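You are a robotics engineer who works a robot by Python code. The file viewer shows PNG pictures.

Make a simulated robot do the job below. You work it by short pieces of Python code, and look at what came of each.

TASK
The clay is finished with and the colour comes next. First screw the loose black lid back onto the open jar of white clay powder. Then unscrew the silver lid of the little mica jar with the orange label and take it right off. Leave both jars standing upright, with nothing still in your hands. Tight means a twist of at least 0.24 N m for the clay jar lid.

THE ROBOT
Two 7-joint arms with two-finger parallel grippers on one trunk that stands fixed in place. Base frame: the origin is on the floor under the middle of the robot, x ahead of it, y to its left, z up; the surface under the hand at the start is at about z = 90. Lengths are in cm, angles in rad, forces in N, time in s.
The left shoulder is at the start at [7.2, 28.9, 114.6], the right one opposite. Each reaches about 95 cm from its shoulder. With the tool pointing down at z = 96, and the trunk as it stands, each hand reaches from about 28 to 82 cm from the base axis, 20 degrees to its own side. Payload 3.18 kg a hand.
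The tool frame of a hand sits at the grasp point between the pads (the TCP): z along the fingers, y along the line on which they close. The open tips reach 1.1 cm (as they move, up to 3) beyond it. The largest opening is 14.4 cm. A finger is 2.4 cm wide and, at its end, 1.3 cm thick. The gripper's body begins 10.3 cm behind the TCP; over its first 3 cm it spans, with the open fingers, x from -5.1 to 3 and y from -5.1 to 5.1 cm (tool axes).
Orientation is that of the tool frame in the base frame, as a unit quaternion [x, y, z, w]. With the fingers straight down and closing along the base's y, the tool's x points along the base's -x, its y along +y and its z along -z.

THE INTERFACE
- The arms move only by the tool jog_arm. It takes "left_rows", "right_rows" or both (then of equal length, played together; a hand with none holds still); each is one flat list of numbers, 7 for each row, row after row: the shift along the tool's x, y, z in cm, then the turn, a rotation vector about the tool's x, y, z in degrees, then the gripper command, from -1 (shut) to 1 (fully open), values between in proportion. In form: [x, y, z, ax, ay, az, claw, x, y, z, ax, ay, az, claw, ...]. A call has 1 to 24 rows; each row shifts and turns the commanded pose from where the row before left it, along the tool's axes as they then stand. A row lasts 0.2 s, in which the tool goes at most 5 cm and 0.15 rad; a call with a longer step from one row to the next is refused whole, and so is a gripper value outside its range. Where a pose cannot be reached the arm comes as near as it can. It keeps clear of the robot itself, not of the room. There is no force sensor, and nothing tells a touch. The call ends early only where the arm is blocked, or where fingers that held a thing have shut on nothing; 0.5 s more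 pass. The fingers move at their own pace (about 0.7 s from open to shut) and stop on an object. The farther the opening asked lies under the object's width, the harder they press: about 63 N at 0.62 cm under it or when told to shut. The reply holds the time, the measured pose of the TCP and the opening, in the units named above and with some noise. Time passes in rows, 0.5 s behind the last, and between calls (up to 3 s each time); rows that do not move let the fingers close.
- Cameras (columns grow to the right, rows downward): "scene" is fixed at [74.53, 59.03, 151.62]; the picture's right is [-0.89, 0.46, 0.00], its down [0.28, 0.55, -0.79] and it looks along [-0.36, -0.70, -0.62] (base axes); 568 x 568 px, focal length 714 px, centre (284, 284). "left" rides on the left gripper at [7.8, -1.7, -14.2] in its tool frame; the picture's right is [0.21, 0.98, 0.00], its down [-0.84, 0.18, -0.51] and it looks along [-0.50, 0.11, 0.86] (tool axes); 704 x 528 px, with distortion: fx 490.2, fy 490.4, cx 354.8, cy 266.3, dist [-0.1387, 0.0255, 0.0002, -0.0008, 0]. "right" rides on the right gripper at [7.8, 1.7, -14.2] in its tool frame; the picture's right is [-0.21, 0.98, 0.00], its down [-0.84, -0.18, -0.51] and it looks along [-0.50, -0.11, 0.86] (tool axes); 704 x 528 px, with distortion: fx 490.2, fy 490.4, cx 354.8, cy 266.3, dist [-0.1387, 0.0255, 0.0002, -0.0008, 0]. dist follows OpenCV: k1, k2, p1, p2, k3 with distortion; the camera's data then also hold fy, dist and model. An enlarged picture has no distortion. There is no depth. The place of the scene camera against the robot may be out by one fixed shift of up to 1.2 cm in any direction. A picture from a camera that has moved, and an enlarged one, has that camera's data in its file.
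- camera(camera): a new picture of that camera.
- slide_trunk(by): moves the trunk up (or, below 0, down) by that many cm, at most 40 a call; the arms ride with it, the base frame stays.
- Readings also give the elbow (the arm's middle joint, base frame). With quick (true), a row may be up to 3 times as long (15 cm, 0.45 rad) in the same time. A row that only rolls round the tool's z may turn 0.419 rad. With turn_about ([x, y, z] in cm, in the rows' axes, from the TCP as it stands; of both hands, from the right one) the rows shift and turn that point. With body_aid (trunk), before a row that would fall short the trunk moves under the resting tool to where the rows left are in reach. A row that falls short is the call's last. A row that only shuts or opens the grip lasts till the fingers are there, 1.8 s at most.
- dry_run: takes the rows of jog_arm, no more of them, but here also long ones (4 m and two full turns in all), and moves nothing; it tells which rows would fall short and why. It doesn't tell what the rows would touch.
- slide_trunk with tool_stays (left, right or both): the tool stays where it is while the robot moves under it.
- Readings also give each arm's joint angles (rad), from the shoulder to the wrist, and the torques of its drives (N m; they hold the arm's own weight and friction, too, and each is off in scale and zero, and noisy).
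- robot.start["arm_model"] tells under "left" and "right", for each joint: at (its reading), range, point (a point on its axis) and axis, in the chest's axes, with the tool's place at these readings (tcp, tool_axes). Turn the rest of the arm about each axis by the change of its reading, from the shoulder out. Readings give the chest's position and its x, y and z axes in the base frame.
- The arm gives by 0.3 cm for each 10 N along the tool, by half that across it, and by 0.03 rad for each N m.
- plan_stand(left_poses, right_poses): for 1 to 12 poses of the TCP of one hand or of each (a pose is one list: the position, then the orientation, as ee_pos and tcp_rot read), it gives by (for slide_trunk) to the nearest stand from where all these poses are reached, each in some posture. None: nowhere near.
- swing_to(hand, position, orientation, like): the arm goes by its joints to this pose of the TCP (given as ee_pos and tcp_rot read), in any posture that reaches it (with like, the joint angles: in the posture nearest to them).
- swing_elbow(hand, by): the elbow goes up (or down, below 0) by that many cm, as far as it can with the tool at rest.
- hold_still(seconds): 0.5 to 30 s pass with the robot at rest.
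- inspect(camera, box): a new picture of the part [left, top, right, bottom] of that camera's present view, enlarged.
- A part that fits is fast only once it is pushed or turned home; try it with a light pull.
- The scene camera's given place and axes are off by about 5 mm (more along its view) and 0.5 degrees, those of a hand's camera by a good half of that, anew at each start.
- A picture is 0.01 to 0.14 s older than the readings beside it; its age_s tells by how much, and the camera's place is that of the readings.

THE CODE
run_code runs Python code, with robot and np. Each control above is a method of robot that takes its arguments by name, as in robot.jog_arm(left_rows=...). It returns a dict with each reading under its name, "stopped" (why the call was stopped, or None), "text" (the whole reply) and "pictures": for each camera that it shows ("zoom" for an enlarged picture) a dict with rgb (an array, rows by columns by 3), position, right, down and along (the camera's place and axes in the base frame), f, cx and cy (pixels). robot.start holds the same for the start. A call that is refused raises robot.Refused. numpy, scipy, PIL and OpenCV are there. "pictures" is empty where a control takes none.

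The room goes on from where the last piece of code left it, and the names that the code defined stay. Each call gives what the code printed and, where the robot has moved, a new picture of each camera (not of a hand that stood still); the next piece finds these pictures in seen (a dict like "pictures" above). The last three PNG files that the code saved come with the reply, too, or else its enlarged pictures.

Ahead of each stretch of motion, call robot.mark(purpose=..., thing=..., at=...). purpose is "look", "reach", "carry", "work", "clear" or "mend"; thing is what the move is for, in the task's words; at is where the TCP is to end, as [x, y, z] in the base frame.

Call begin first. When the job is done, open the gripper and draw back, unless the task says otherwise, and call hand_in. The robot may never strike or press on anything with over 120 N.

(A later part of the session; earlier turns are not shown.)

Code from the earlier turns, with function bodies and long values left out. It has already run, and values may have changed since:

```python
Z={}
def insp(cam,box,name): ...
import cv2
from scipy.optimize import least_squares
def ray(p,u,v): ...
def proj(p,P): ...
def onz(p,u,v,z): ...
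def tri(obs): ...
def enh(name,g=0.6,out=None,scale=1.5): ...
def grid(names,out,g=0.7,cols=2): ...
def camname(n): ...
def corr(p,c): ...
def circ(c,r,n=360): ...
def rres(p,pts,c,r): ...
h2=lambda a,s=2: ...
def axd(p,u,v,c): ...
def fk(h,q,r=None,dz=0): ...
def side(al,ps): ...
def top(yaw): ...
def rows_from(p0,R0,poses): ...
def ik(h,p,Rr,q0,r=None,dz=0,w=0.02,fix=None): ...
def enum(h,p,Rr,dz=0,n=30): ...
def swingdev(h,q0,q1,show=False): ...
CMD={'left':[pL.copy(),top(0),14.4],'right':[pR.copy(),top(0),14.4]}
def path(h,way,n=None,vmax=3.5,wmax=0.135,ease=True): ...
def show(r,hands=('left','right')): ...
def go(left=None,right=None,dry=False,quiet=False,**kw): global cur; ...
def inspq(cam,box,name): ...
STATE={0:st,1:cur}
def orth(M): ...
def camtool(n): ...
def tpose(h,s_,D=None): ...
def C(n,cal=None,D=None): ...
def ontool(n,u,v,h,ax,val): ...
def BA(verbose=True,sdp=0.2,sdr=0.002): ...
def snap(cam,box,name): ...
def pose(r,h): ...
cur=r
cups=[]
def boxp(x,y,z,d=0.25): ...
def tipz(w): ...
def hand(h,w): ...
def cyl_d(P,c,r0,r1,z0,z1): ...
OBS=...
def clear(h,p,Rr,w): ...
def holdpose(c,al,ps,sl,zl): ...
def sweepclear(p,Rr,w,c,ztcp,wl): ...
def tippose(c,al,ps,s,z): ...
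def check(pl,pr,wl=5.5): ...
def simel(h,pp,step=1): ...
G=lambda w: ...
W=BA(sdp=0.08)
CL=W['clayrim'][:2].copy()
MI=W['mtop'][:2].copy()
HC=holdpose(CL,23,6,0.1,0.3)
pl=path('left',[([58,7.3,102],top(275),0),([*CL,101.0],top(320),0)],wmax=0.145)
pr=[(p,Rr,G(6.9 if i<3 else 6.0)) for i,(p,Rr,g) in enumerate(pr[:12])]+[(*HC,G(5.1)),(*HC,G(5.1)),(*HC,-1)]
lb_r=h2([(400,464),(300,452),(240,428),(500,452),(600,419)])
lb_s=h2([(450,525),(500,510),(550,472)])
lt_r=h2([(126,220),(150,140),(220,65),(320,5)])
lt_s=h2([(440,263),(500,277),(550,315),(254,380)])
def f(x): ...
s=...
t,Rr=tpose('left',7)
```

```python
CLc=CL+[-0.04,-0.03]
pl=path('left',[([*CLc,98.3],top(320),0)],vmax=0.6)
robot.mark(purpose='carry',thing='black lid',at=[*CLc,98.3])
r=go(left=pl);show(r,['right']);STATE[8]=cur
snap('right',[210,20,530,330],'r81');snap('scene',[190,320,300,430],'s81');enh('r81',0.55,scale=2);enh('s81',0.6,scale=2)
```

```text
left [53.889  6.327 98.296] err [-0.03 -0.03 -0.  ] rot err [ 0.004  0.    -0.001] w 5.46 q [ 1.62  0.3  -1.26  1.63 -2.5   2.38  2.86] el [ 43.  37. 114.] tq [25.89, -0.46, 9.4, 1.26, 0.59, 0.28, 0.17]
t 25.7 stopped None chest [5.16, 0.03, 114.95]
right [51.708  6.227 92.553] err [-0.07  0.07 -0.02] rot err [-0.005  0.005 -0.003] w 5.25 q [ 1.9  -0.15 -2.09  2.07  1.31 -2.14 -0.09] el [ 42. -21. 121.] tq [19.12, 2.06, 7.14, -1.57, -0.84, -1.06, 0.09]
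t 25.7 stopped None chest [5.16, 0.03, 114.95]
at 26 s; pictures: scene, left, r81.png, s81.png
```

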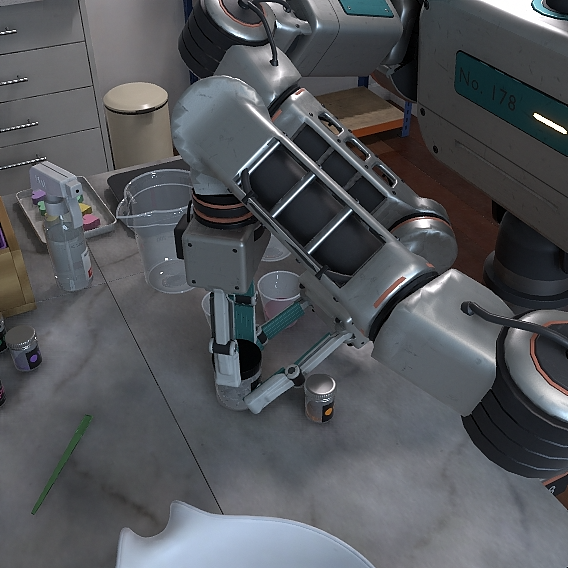

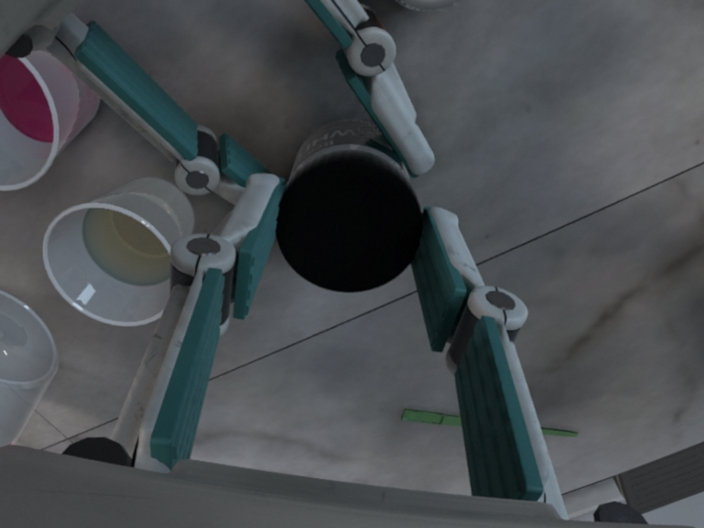

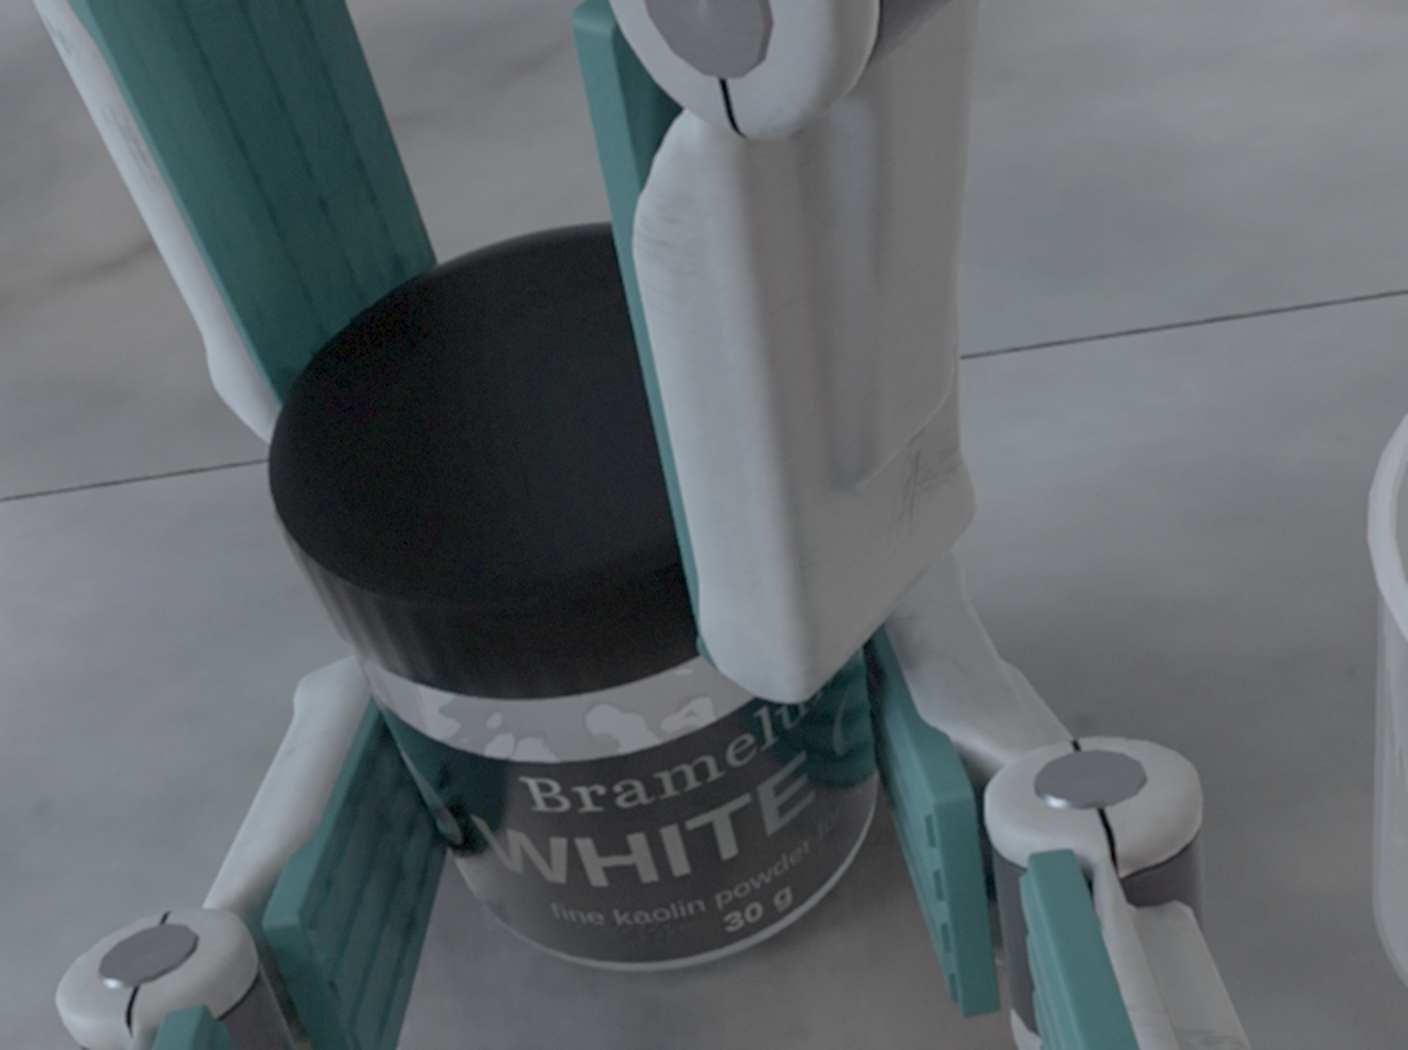

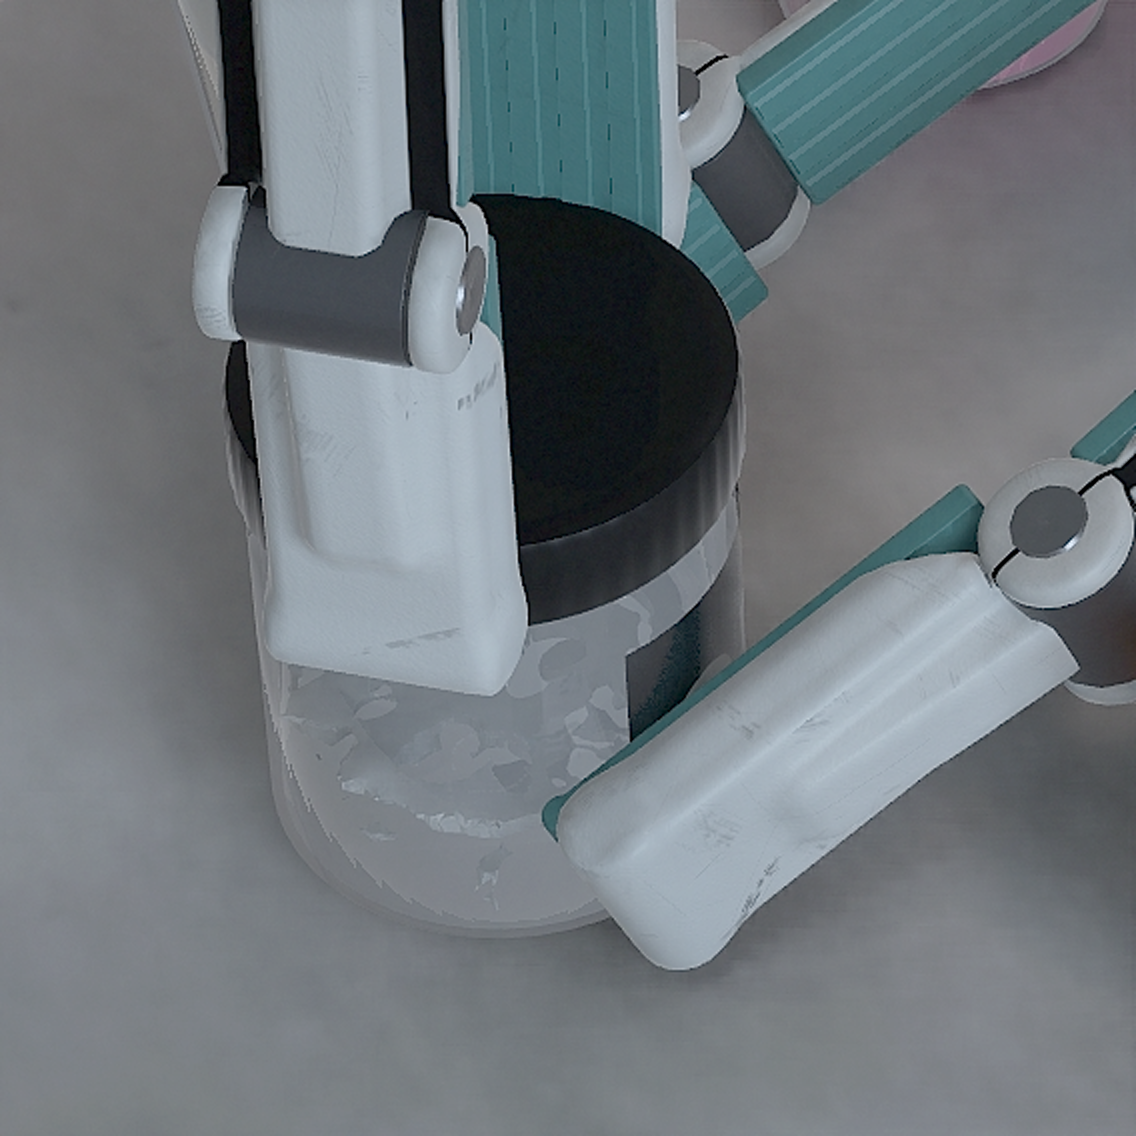

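```python
YAW=320.
def turn(dyaw,dz,g,step=15,c=None):
    global YAW
    n=max(1,int(np.ceil(abs(dyaw)/step)));p0=CMD['left'][0].copy();p1=p0+[0,0,dz]
    if c is not None: p1[:2]=c
    pl=[(p0+(p1-p0)*(i+1)/n,top(YAW+dyaw*(i+1)/n),g) for i in range(n)]
    r=go(left=pl,quiet=True);YAW+=dyaw;rep(r);return r
def rep(r):
    p,Rr=pose(r,'left');p2,R2=pose(r,'right')
    print('yaw',YAW,'L',p.round(2),'cmd z',CMD['left'][0][2].round(2),'roterr',(Rr*CMD['left'][1].inv()).as_rotvec().round(3),'w',r['left_grip_width'],'j7',r['left_joint angles'][6],'tq',r['left_joint torques'],'\n    R',p2.round(2),(R2*CMD['right'][1].inv()).as_rotvec().round(3),r['right_grip_width'],r['right_joint torques'],r['stopped'])
robot.mark(purpose='work',thing='black lid',at=[*CLc,97.9])
r=turn(-96,-0.35,-1,step=8)
STATE[9]=cur;snap('right',[210,20,530,330],'r91');enh('r91',0.55,scale=2)
```

```text
yaw 224.0 L [53.94  6.29 98.13] cmd z 97.95 roterr [0.    0.005 0.001] w 5.46 j7 1.37 tq [22.82, -0.4, 7.02, 0.1, 0.27, -0.21, 0.03] 
    R [51.76  6.16 92.46] [-0.005  0.006 -0.006] 5.25 [20.69, 2.86, 9.13, -1.1, -1.11, -1.32, 0.05] None
at 29 s; pictures: scene, left, r91.png
```

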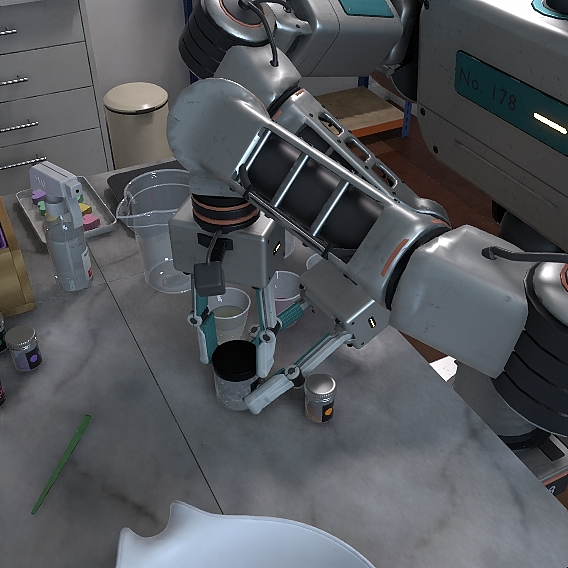

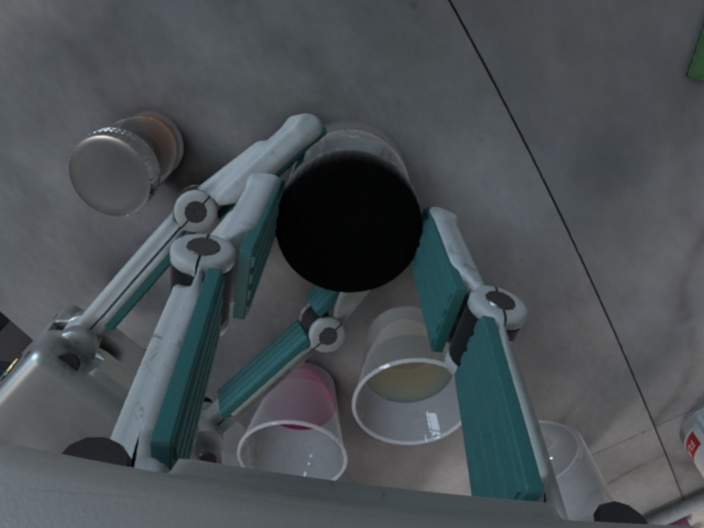

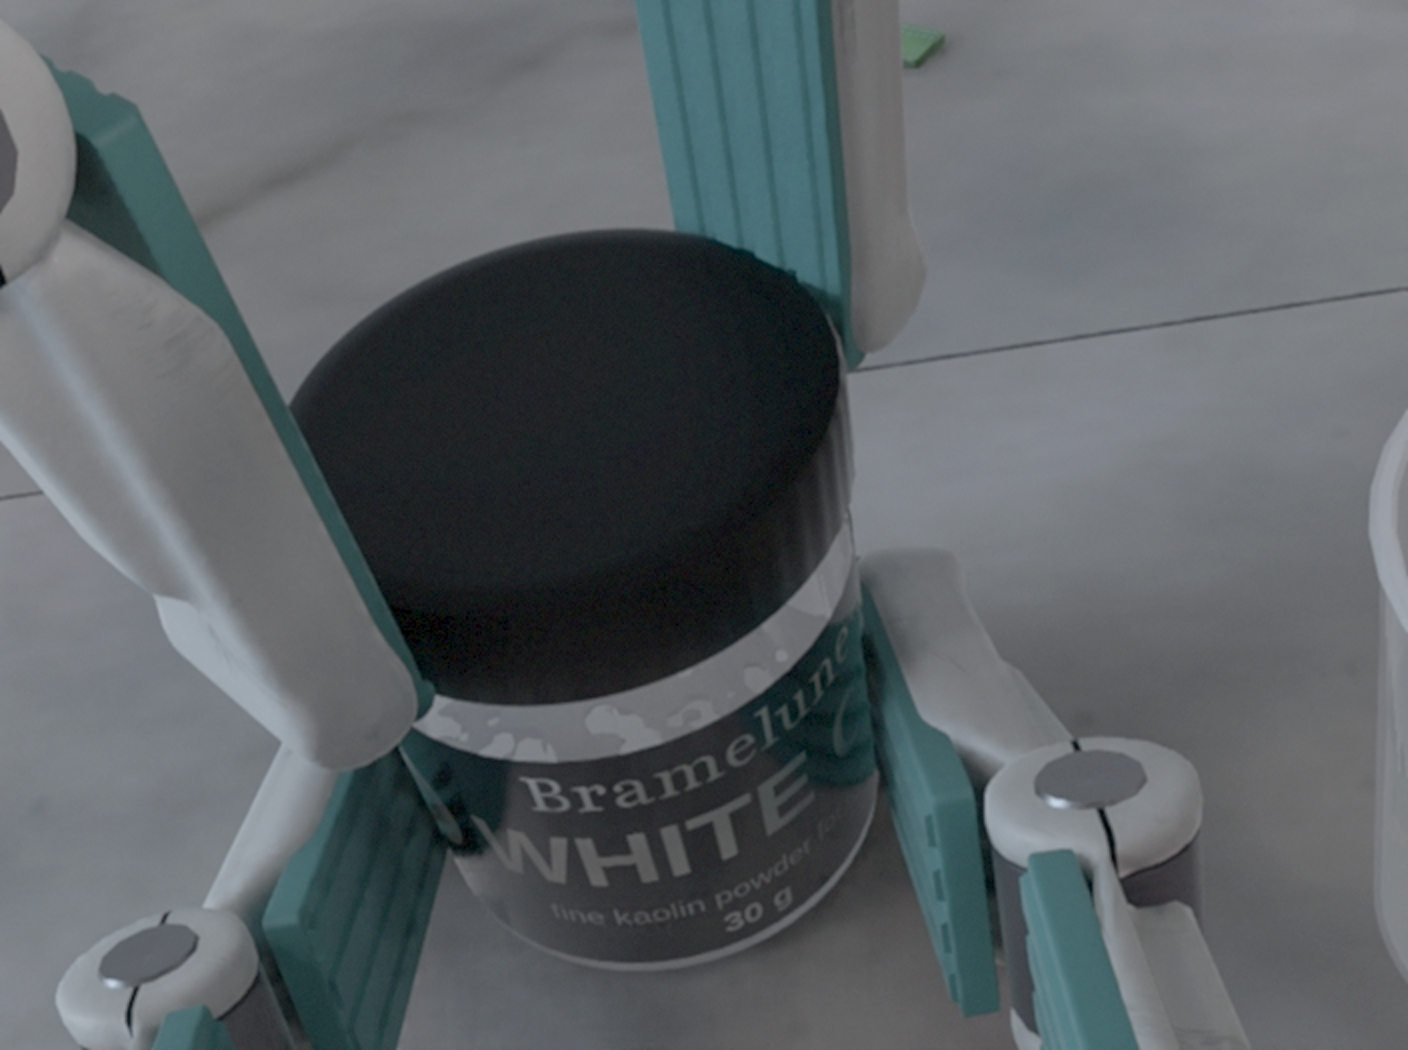

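```python
def lidedge():
    p=robot.inspect(camera='right',box=[210,20,530,330])['pictures']['zoom'];a=p['rgb'].astype(float).mean(2)[325:372,268:292].mean(1);g=np.gradient(a);i=int(np.argmax(g));w=g[max(i-2,0):i+3]
    return round(float(325+(np.arange(max(i-2,0),max(i-2,0)+len(w))*w).sum()/w.sum())*2,1)
print(lidedge())
for d in (-135,-30,-24,-20,-20,-18):
    r=turn(d,d/360*0.3,-1,step=8.4);print(lidedge())
    if r['stopped'] or r['left_joint torques'][6]<-0.12: break
STATE[10]=cur;snap('right',[210,20,530,330],'r101');enh('r101',0.55,scale=2)
```

```text
703.2
yaw 89.0 L [53.87  6.32 98.04] cmd z 97.84 roterr [0.006 0.002 0.001] w 5.46 j7 -0.892 tq [22.42, 0.66, 7.3, -0.72, 0.29, -0.28, 0.07] 
    R [51.8   6.22 92.56] [-0.004 -0.     0.002] 5.25 [19.82, 2.22, 8.12, -0.86, -1.06, -1.22, 0.15] None
665.1
yaw 59.0 L [53.87  6.33 97.96] cmd z 97.81 roterr [ 0.006  0.002 -0.002] w 5.46 j7 -1.407 tq [21.47, 0.57, 6.16, -0.7, -0.09, -0.09, 0.06] 
    R [51.82  6.22 92.57] [-0.007 -0.001  0.002] 5.25 [19.35, 2.16, 8.03, -0.64, -1.05, -1.33, 0.24] None
714.2
yaw 35.0 L [53.98  6.41 97.95] cmd z 97.79 roterr [ 0.004 -0.001  0.004] w 5.46 j7 -1.813 tq [22.69, 1.73, 6.57, -1.18, -0.29, -0.05, 0.03] 
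    R [51.8   6.18 92.48] [-0.009  0.002  0.002] 5.25 [19.28, 2.99, 8.4, -0.69, -1.11, -1.1, 0.24] None
715.6
yaw 15.0 L [53.89  6.37 97.94] cmd z 97.78 roterr [0.006 0.004 0.005] w 5.46 j7 -2.159 tq [22.64, 0.57, 7.2, -1.98, -0.13, -0.89, 0.07] 
    R [51.83  6.19 92.51] [-0.007  0.003  0.002] 5.25 [19.64, 2.56, 7.8, -0.36, -1.09, -1.1, 0.24] None
716.6
yaw -5.0 L [53.94  6.37 98.  ] cmd z 97.76 roterr [ 0.005 -0.003  0.003] w 5.46 j7 -2.501 tq [22.1, 0.54, 6.65, -0.98, 0.03, -0.06, 0.06] 
    R [51.82  6.22 92.57] [-0.006 -0.001  0.002] 5.25 [19.63, 1.41, 8.12, -0.34, -1.02, -1.21, 0.21] None
717.9
yaw -23.0 L [53.68  6.21 97.99] cmd z 97.74 roterr [0.005 0.002 0.008] w 5.46 j7 -2.808 tq [21.5, 0.0, 6.76, -1.47, -0.15, -1.02, -0.12] 
    R [51.67  6.08 92.59] [-0.006  0.003 -0.004] 5.25 [19.28, 1.15, 8.21, -0.38, -1.12, -1.23, 0.05] None
719.0
at 38 s; pictures: scene, left, r101.png
```

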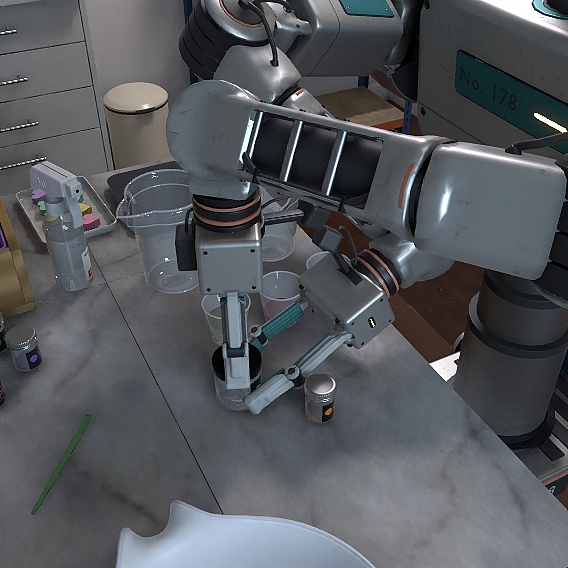

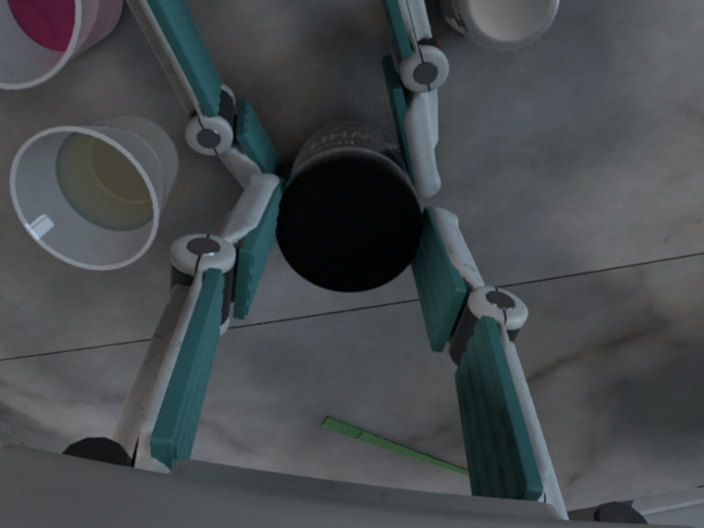

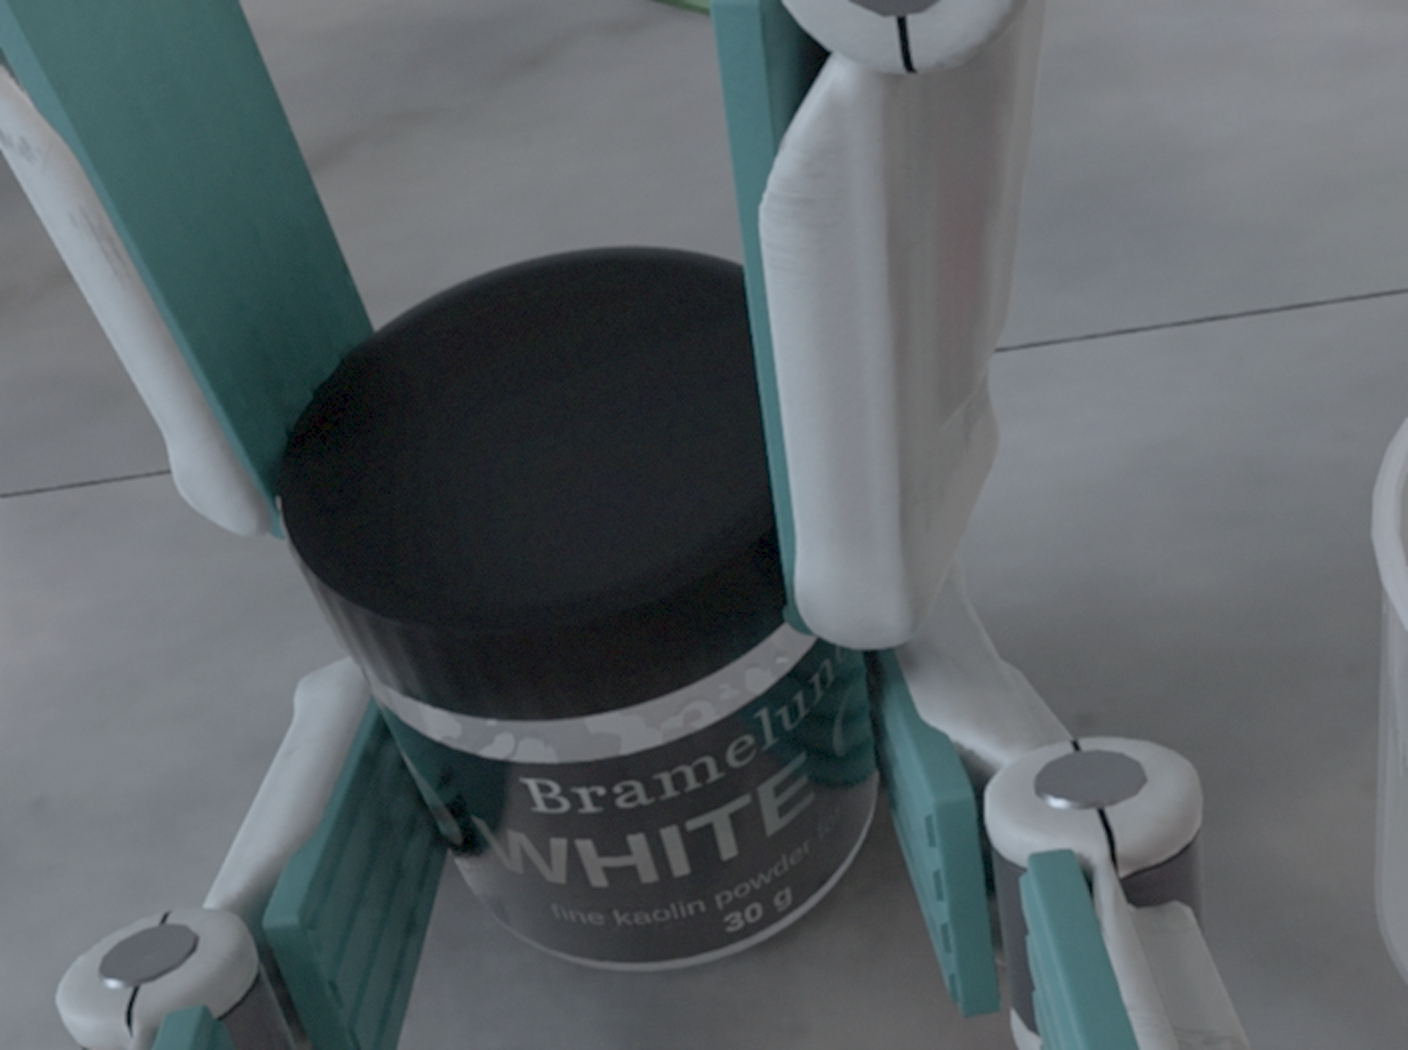

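```python
print([l for l in cur['text'].split('\n') if 'allow' in l])
r=turn(-8,0,-1,step=4);print(lidedge())
print([l for l in cur['text'].split('\n') if 'allow' in l])
```

```text
["left joints allow a turn about the tool's z of: [0.175, -6.283]"]
yaw -31.0 L [53.76  6.23 98.01] cmd z 97.74 roterr [ 0.006 -0.003  0.013] w 5.46 j7 -2.939 tq [22.18, 0.89, 7.1, -1.13, 0.07, -0.45, -0.26] 
    R [51.65  6.1  92.58] [-0.008  0.001 -0.007] 5.25 [19.51, 1.34, 8.08, -0.52, -1.03, -1.27, 0.07] None
719.4
["left joints allow a turn about the tool's z of: [0.0, -6.283]"]
at 39 s; pictures: scene, left, 149_zoom.png
```

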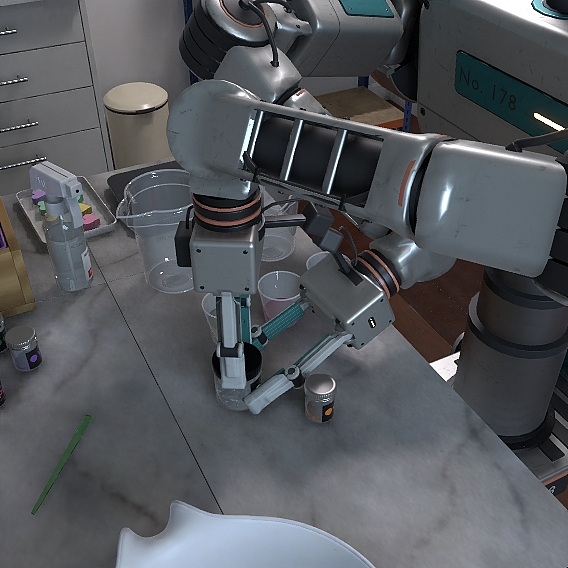

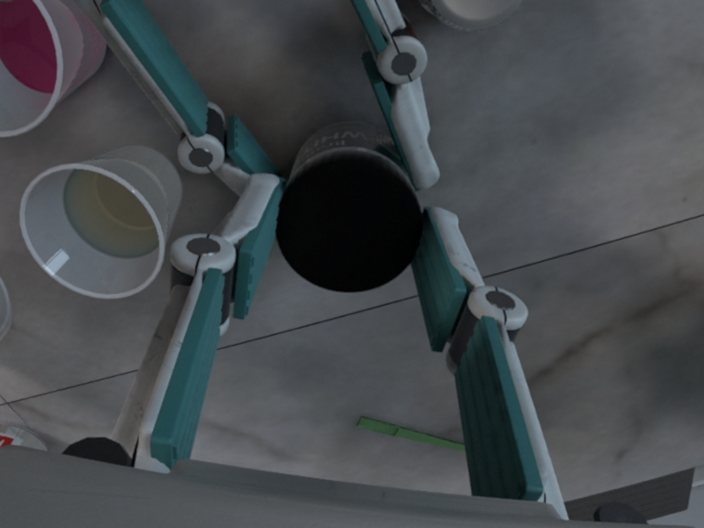

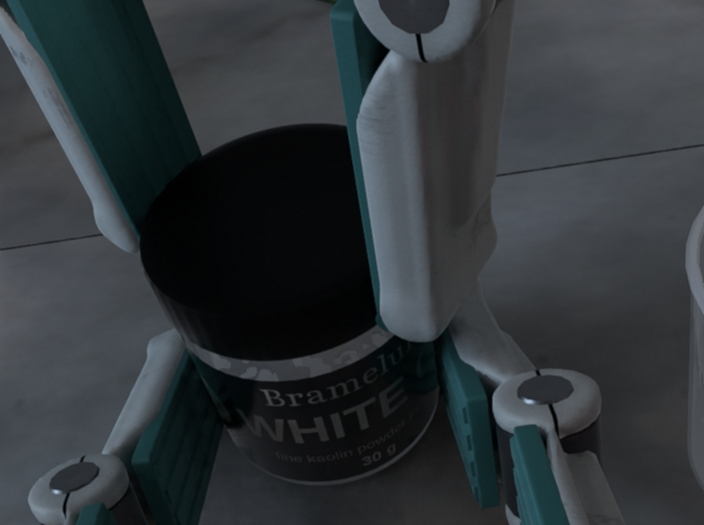

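```python
P=np.r_[CLc,97.92]
pl=[(P,top(-30),G(6.2)),(P,top(-30),G(6.2)),(P,top(-25),G(6.2)),(P,top(-17),G(6.2)),(P,top(-12),G(6.2)),(P,top(-12),G(6.2)),(P,top(-12),-1),(P,top(-12),-1),(P,top(-12),-1)]+[(P,top(y),-1) for y in (-16,-20,-24)]
robot.mark(purpose='work',thing='black lid',at=list(P))
r=go(left=pl,quiet=True);YAW=-24.;rep(r);print(lidedge())
STATE[11]=cur;snap('right',[210,20,530,330],'r111');enh('r111',0.55,scale=2)
```

```text
yaw -24.0 L [53.85  6.25 98.  ] cmd z 97.92 roterr [-0.004 -0.001  0.022] w 5.51 j7 -2.81 tq [24.85, 1.52, 8.04, -0.81, 0.44, 0.52, -0.32] 
    R [51.62  6.18 92.62] [-0.003 -0.004 -0.01 ] 5.25 [19.81, 2.83, 7.29, -1.51, -0.77, -1.3, 0.03] None
720.1
at 42 s; pictures: scene, left, r111.png
```

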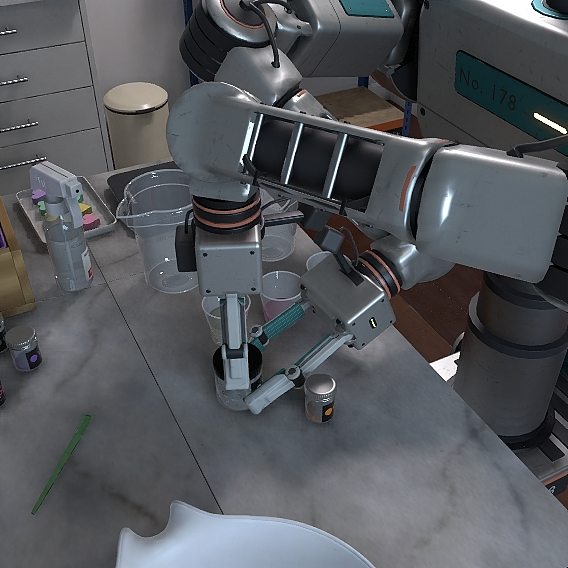

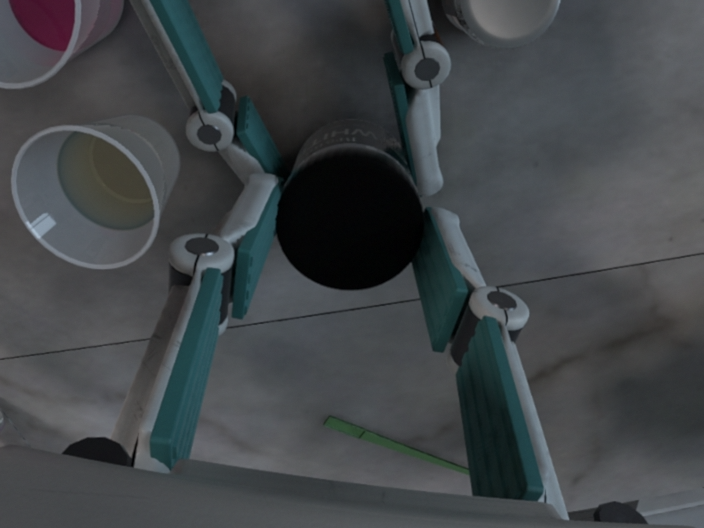

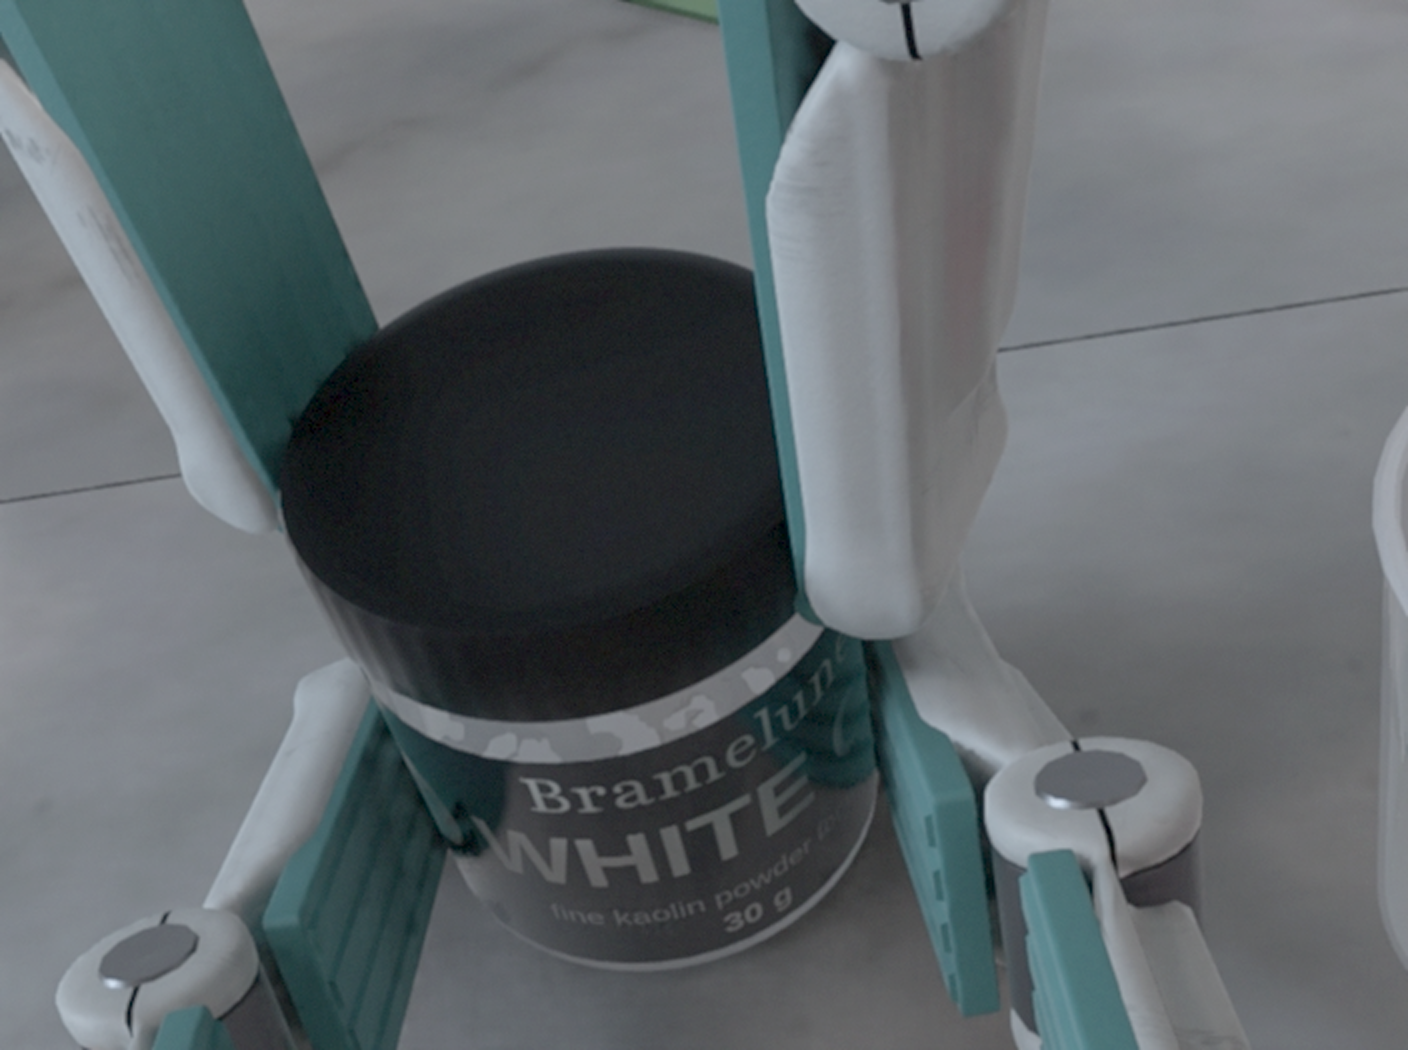

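```python
print('mica lid low', least_squares(lambda x:rres(C('s_mica'),h2([(570,628),(460,611),(680,600)]),np.r_[MI,x[0]],1.77),[93.4]).x, W['mtop'])
snap('scene',[281,358,361,438],'s_mica2');print('mica moved px',cv2.phaseCorrelate(Z['s_mica']['rgb'][310:500,150:420].mean(2),Z['s_mica2']['rgb'][310:500,150:420].mean(2)))
for al,sl,zl in ((17,0.2,0.25),(16.5,0.1,0.25),(16,0.1,0.25),(16,0.2,0.2)):
    p,Rr=holdpose(MI,al,26,sl,zl)
    print(al,sl,zl,'box',OBS['table'](p+Rr.apply(hand('right',3.2)['box'])).round(2),[sweepclear(p,Rr,3.2,MI,97.0,w)['fing'] for w in (3.5,4.4,5)])
HM=holdpose(MI,16.5,26,0.15,0.25);preM=tippose(MI,19,26,0.5,96.3)
pr=[(*HC,-1)]*3+[(*HC,G(6.2))]*3
pr+=path('right',[(*tippose(CL,26,6,0.3,93.5),6.2,1.0),(*tippose(CL,26,8,-1.0,96.8),6.2,1.4),(*tippose((CL+MI)/2+[-0.5,0],22,17,-0.3,97.5),6.2,2.0),(*tippose(MI,19.5,26,0.5,97.1),6.2,2.0),(*preM,6.2,1)])
pr=[(p,Rr,g if i<len(pr)-4 else G(5.2)) for i,(p,Rr,g) in enumerate(pr)]
P=CMD['left'][0]
pl=[(P,top(-24),G(6.4))]*3+path('left',[(P+[0,0,4],top(-25),6.4,1.3),(P+[0,0,8.5],top(-27),6.4,1.0),([*((CL+MI)/2),107.3],top(-30),6.4,1.3),([*MI,105.5],top(-33),6.4,1.4)],n=len(pr)-3)
pl=[(p,Rr,G(6.4) if i<len(pl)-5 else G(4.6)) for i,(p,Rr,g) in enumerate(pl)]
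check(pl[3:],pr[3:],wl=3);go(left=pl,right=pr,dry=True)
```

```text
mica lid low [93.847] [47.002 13.066 94.707]
mica moved px ((-0.013189090070369502, 0.045423682744484495), 0.8578288729846464)
17 0.2 0.25 box 0.61 [0.29, 0.15, 0.06]
16.5 0.1 0.25 box 0.49 [0.36, 0.24, 0.16]
16 0.1 0.25 box 0.36 [0.39, 0.27, 0.2]
16 0.2 0.2 box 0.31 [0.4, 0.28, 0.19]
0 [53.9  6.4 98.4] [51.8  6.2 92.6] 6.2 hands 0.7 {'clay': 0.36, 'mica': 0.3, 'table': 0.32, 'jug': 12.99, 'cup0': 1.19, 'cup1': 0.61, 'cup2': 1.23}
1 [53.9  6.4 99.5] [51.8  6.2 92.6] 6.2 hands 1.6 {'clay': 0.36, 'mica': 0.3, 'table': 0.32, 'jug': 12.99, 'cup0': 1.19, 'cup1': 0.61, 'cup2': 1.23}
2 [ 53.9   6.4 101. ] [51.8  6.2 92.6] 6.2 hands 3.0 {'clay': 0.36, 'mica': 0.3, 'table': 0.32, 'jug': 12.99, 'cup0': 1.19, 'cup1': 0.61, 'cup2': 1.23}
3 [ 53.9   6.4 102.4] [51.8  6.2 92.8] 0.8 hands 4.0 {'clay': -2.33, 'mica': 2.59, 'table': 0.63, 'jug': 12.97, 'cup0': 3.84, 'cup1': 0.63, 'cup2': 1.48}
4 [ 53.9   6.4 103.8] [51.7  6.2 93.5] 2.7 hands 4.6 {'clay': -1.4, 'mica': 1.95, 'table': 1.17, 'jug': 12.93, 'cup0': 2.88, 'cup1': 0.72, 'cup2': 2.11}
5 [ 53.9   6.4 105.1] [51.6  6.1 94.5] 5.4 hands 4.8 {'clay': -0.07, 'mica': 0.68, 'table': 2.11, 'jug': 12.86, 'cup0': 1.56, 'cup1': 1.31, 'cup2': 3.14}
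6 [ 53.9   6.4 106.1] [51.4  6.1 95.8] 6.2 hands 4.6 {'clay': 0.31, 'mica': 0.85, 'table': 3.39, 'jug': 12.62, 'cup0': 1.28, 'cup1': 2.45, 'cup2': 4.13}
7 [ 53.8   6.5 106.6] [50.9  5.9 97.3] 6.2 hands 3.9 {'clay': 0.31, 'mica': 2.3, 'table': 4.91, 'jug': 12.29, 'cup0': 1.93, 'cup1': 2.98, 'cup2': 4.98}
8 [ 52.9   7.4 107. ] [50.2  5.9 98.2] 6.2 hands 3.7 {'clay': 0.63, 'mica': 2.95, 'table': 5.79, 'jug': 12.08, 'cup0': 2.27, 'cup1': 3.37, 'cup2': 5.11}
9 [ 51.5   8.7 107.2] [48.8  6.9 98.5] 6.2 hands 3.9 {'clay': 0.33, 'mica': 2.09, 'table': 6.16, 'jug': 12.19, 'cup0': 3.42, 'cup1': 3.55, 'cup2': 5.03}
10 [ 50.3   9.9 107.3] [47.2  8.6 98.6] 6.2 hands 4.2 {'clay': 0.86, 'mica': 1.72, 'table': 6.39, 'jug': 13.06, 'cup0': 5.36, 'cup1': 4.18, 'cup2': 5.31}
11 [ 49.2  11.  107. ] [45.9 10.5 98.5] 5.2 hands 3.6 {'clay': 1.88, 'mica': 1.66, 'table': 6.32, 'jug': 14.0, 'cup0': 7.68, 'cup1': 5.64, 'cup2': 5.5}
12 [ 48.1  12.  106.4] [44.9 12.  98.2] 5.2 hands 3.1 {'clay': 3.21, 'mica': 1.54, 'table': 6.03, 'jug': 14.56, 'cup0': 9.04, 'cup1': 6.68, 'cup2': 5.53}
13 [ 47.3  12.7 105.8] [44.9 12.  97.6] 5.2 hands 3.1 {'clay': 3.16, 'mica': 1.16, 'table': 5.51, 'jug': 14.46, 'cup0': 8.95, 'cup1': 6.32, 'cup2': 4.98}
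14 [ 47.   13.1 105.5] [44.9 12.  97.3] 5.2 hands 3.2 {'clay': 3.11, 'mica': 0.94, 'table': 5.17, 'jug': 14.49, 'cup0': 8.9, 'cup1': 6.14, 'cup2': 4.68}
18 rows: every row is in reach
at 42 s; pictures: scene, 155_zoom.png
```

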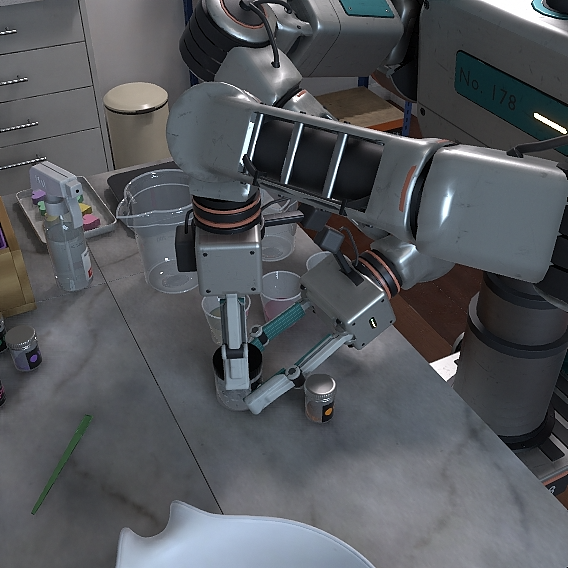

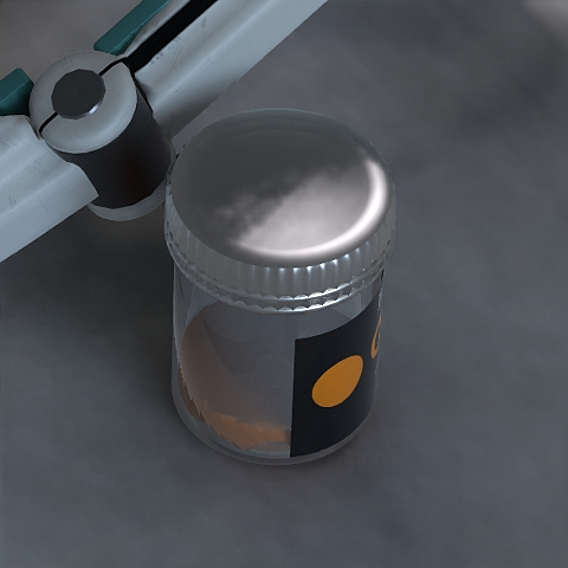

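```python
pr=[(*HC,-1)]*3+[(*HC,G(6.1))]*3
q_=path('right',[(*tippose(CL,26,6,0.3,93.5),6.2,1.0),(*tippose(CL,26,8,-1.3,97.4),6.2,1.4),(*tippose((CL+MI)/2+[-0.6,0],22,17,-0.3,98.2),6.2,2.0),(*tippose(MI,19.5,26,0.5,97.4),6.2,2.0),(*preM,6.2,1)])
pr+=[(p,Rr,G(6.1) if i<len(q_)-4 else G(5.2)) for i,(p,Rr,g) in enumerate(q_)]
pl=[(P,top(-24),G(6.4))]*3+path('left',[(P+[0,0,4],top(-25),6.4,1.3),(P+[0,0,9],top(-27),6.4,1.0),([*((CL+MI)/2),107.8],top(-30),6.4,1.3),([*MI,105.5],top(-33),6.4,1.4)],n=len(pr)-3)
pl=[(p,Rr,G(6.4) if i<len(pl)-5 else G(4.4)) for i,(p,Rr,g) in enumerate(pl)]
check(pl[3:],pr[3:],wl=3);go(left=pl+[([*MI,97],top(-33),G(4.4))],right=pr+[(*HM,G(5.2))],dry=True)
```

```text
0 [53.9  6.4 98.4] [51.8  6.2 92.6] 6.1 hands 0.7 {'clay': 0.31, 'mica': 0.35, 'table': 0.32, 'jug': 12.99, 'cup0': 1.24, 'cup1': 0.61, 'cup2': 1.23}
1 [53.9  6.4 99.5] [51.8  6.2 92.6] 6.1 hands 1.6 {'clay': 0.31, 'mica': 0.35, 'table': 0.32, 'jug': 12.99, 'cup0': 1.24, 'cup1': 0.61, 'cup2': 1.23}
2 [ 53.9   6.4 100.9] [51.8  6.2 92.6] 6.1 hands 2.9 {'clay': 0.31, 'mica': 0.35, 'table': 0.32, 'jug': 12.99, 'cup0': 1.24, 'cup1': 0.61, 'cup2': 1.23}
3 [ 53.9   6.4 102.2] [51.8  6.2 92.8] 6.1 hands 3.9 {'clay': 0.31, 'mica': 0.34, 'table': 0.55, 'jug': 12.97, 'cup0': 1.2, 'cup1': 0.63, 'cup2': 1.47}
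4 [ 53.9   6.4 103.6] [51.7  6.2 93.5] 6.1 hands 4.5 {'clay': 0.3, 'mica': 0.32, 'table': 1.15, 'jug': 12.93, 'cup0': 1.18, 'cup1': 0.72, 'cup2': 2.09}
5 [ 53.9   6.4 104.9] [51.6  6.1 94.4] 6.1 hands 4.7 {'clay': 0.29, 'mica': 0.33, 'table': 2.08, 'jug': 12.87, 'cup0': 1.21, 'cup1': 1.27, 'cup2': 3.1}
6 [ 53.9   6.4 106. ] [51.4  6.1 95.6] 6.1 hands 4.7 {'clay': 0.27, 'mica': 0.77, 'table': 3.26, 'jug': 12.66, 'cup0': 1.31, 'cup1': 2.39, 'cup2': 4.04}
7 [ 53.9   6.4 106.8] [51.   6.  97.1] 6.1 hands 4.2 {'clay': 0.23, 'mica': 2.14, 'table': 4.75, 'jug': 12.37, 'cup0': 1.85, 'cup1': 2.94, 'cup2': 4.97}
8 [ 53.6   6.7 107.2] [50.4  5.8 98.4] 6.1 hands 3.7 {'clay': 0.57, 'mica': 3.24, 'table': 5.99, 'jug': 12.25, 'cup0': 2.37, 'cup1': 3.61, 'cup2': 5.39}
9 [ 52.5   7.7 107.6] [49.5  6.1 98.9] 6.1 hands 3.8 {'clay': 0.88, 'mica': 3.12, 'table': 6.57, 'jug': 12.01, 'cup0': 2.83, 'cup1': 3.84, 'cup2': 5.28}
10 [ 51.2   9.1 107.8] [48.   7.5 99.2] 6.1 hands 3.7 {'clay': 1.08, 'mica': 2.34, 'table': 6.95, 'jug': 12.63, 'cup0': 4.44, 'cup1': 4.28, 'cup2': 5.6}
11 [ 50.1  10.1 107.8] [46.7  9.2 99.3] 6.1 hands 4.0 {'clay': 1.5, 'mica': 2.43, 'table': 7.09, 'jug': 13.4, 'cup0': 6.34, 'cup1': 5.0, 'cup2': 5.91}
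12 [ 49.   11.1 107.3] [45.4 11.2 98.9] 5.2 hands 3.4 {'clay': 2.62, 'mica': 2.07, 'table': 6.74, 'jug': 14.41, 'cup0': 8.52, 'cup1': 6.4, 'cup2': 6.01}
13 [ 48.   12.1 106.5] [44.9 12.  98.3] 5.2 hands 3.2 {'clay': 3.27, 'mica': 1.68, 'table': 6.15, 'jug': 14.42, 'cup0': 9.07, 'cup1': 6.67, 'cup2': 5.52}
14 [ 47.3  12.8 105.8] [44.9 12.  97.6] 5.2 hands 3.2 {'clay': 3.16, 'mica': 1.15, 'table': 5.5, 'jug': 14.47, 'cup0': 8.94, 'cup1': 6.3, 'cup2': 4.96}
15 [ 47.   13.1 105.5] [44.9 12.  97.3] 5.2 hands 3.3 {'clay': 3.11, 'mica': 0.94, 'table': 5.17, 'jug': 14.49, 'cup0': 8.9, 'cup1': 6.14, 'cup2': 4.68}
20 rows: every row is in reach
at 42 s; pictures: scene
```

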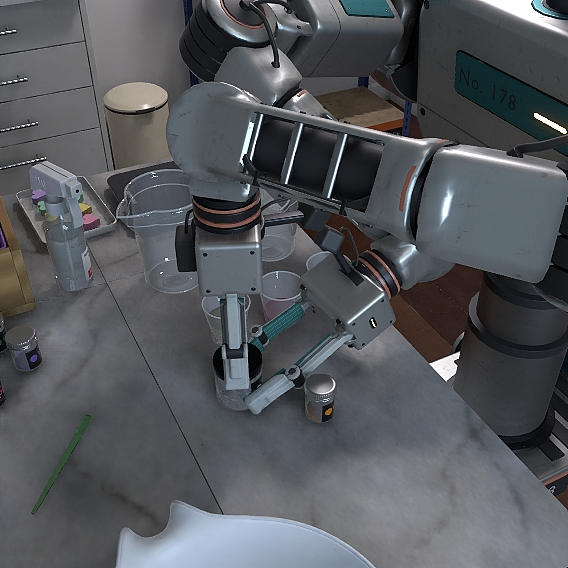

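```python
robot.mark(purpose='clear',thing='jar of white clay powder',at=list(P))
r=go(left=pl[:2],right=[(*HC,-1),(*HC,G(6.1))])
if not r['stopped'] and r['left_grip_width']>6.1 and r['right_grip_width']>5.9:
    robot.mark(purpose='reach',thing='mica jar with the orange label',at=list(HM[0]))
    r=go(left=pl[3:],right=pr[3:]);STATE[12]=cur
    snap('right',[230,150,490,345],'r121');snap('scene',[200,290,380,470],'s121');snap('left',[240,70,480,250],'l121');enh('r121',0.6,scale=2);enh('s121',0.7,scale=2);enh('l121',0.6,scale=2)
```

```text
left [53.836  6.226 97.969] err [-0.08 -0.13  0.05] rot err [-0.005 -0.     0.003] w 6.42 q [ 2.04  0.31 -1.82  1.63 -1.75  1.71 -2.83] el [ 41.  37. 127.] tq [24.58, 1.27, 8.54, -1.61, 0.23, -0.05, 0.1]
right [51.664  6.104 92.587] err [-0.11 -0.05  0.01] rot err [ 0.001 -0.001  0.002] w 6.12 q [ 1.9  -0.15 -2.1   2.08  1.29 -2.13 -0.09] el [ 42. -21. 121.] tq [19.26, 2.24, 7.7, -0.85, -0.96, -1.02, -0.07]
t 43.4 stopped None chest [5.0, -0.04, 115.05]
left [ 47.041  13.115 105.338] err [ 0.04  0.05 -0.16] rot err [-0.002 -0.001  0.006] w 4.41 q [ 2.29  0.52 -1.86  1.91 -1.59  1.74 -2.97] el [ 35.  44. 133.] tq [20.47, 0.0, 7.72, -2.26, 0.29, 0.11, 0.14]
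right [44.853 12.051 97.23 ] err [-0.05  0.01 -0.05] rot err [-0.    -0.    -0.004] w 5.22 q [ 1.9  -0.13 -1.99  2.25  1.06 -2.1  -0.28] el [ 42. -21. 122.] tq [18.47, 2.64, 8.02, -0.47, -1.15, -1.0, -0.01]
t 47.0 stopped None chest [5.22, 0.05, 114.85]
at 47 s; pictures: scene, right, left, r121.png, s121.png, l121.png
```

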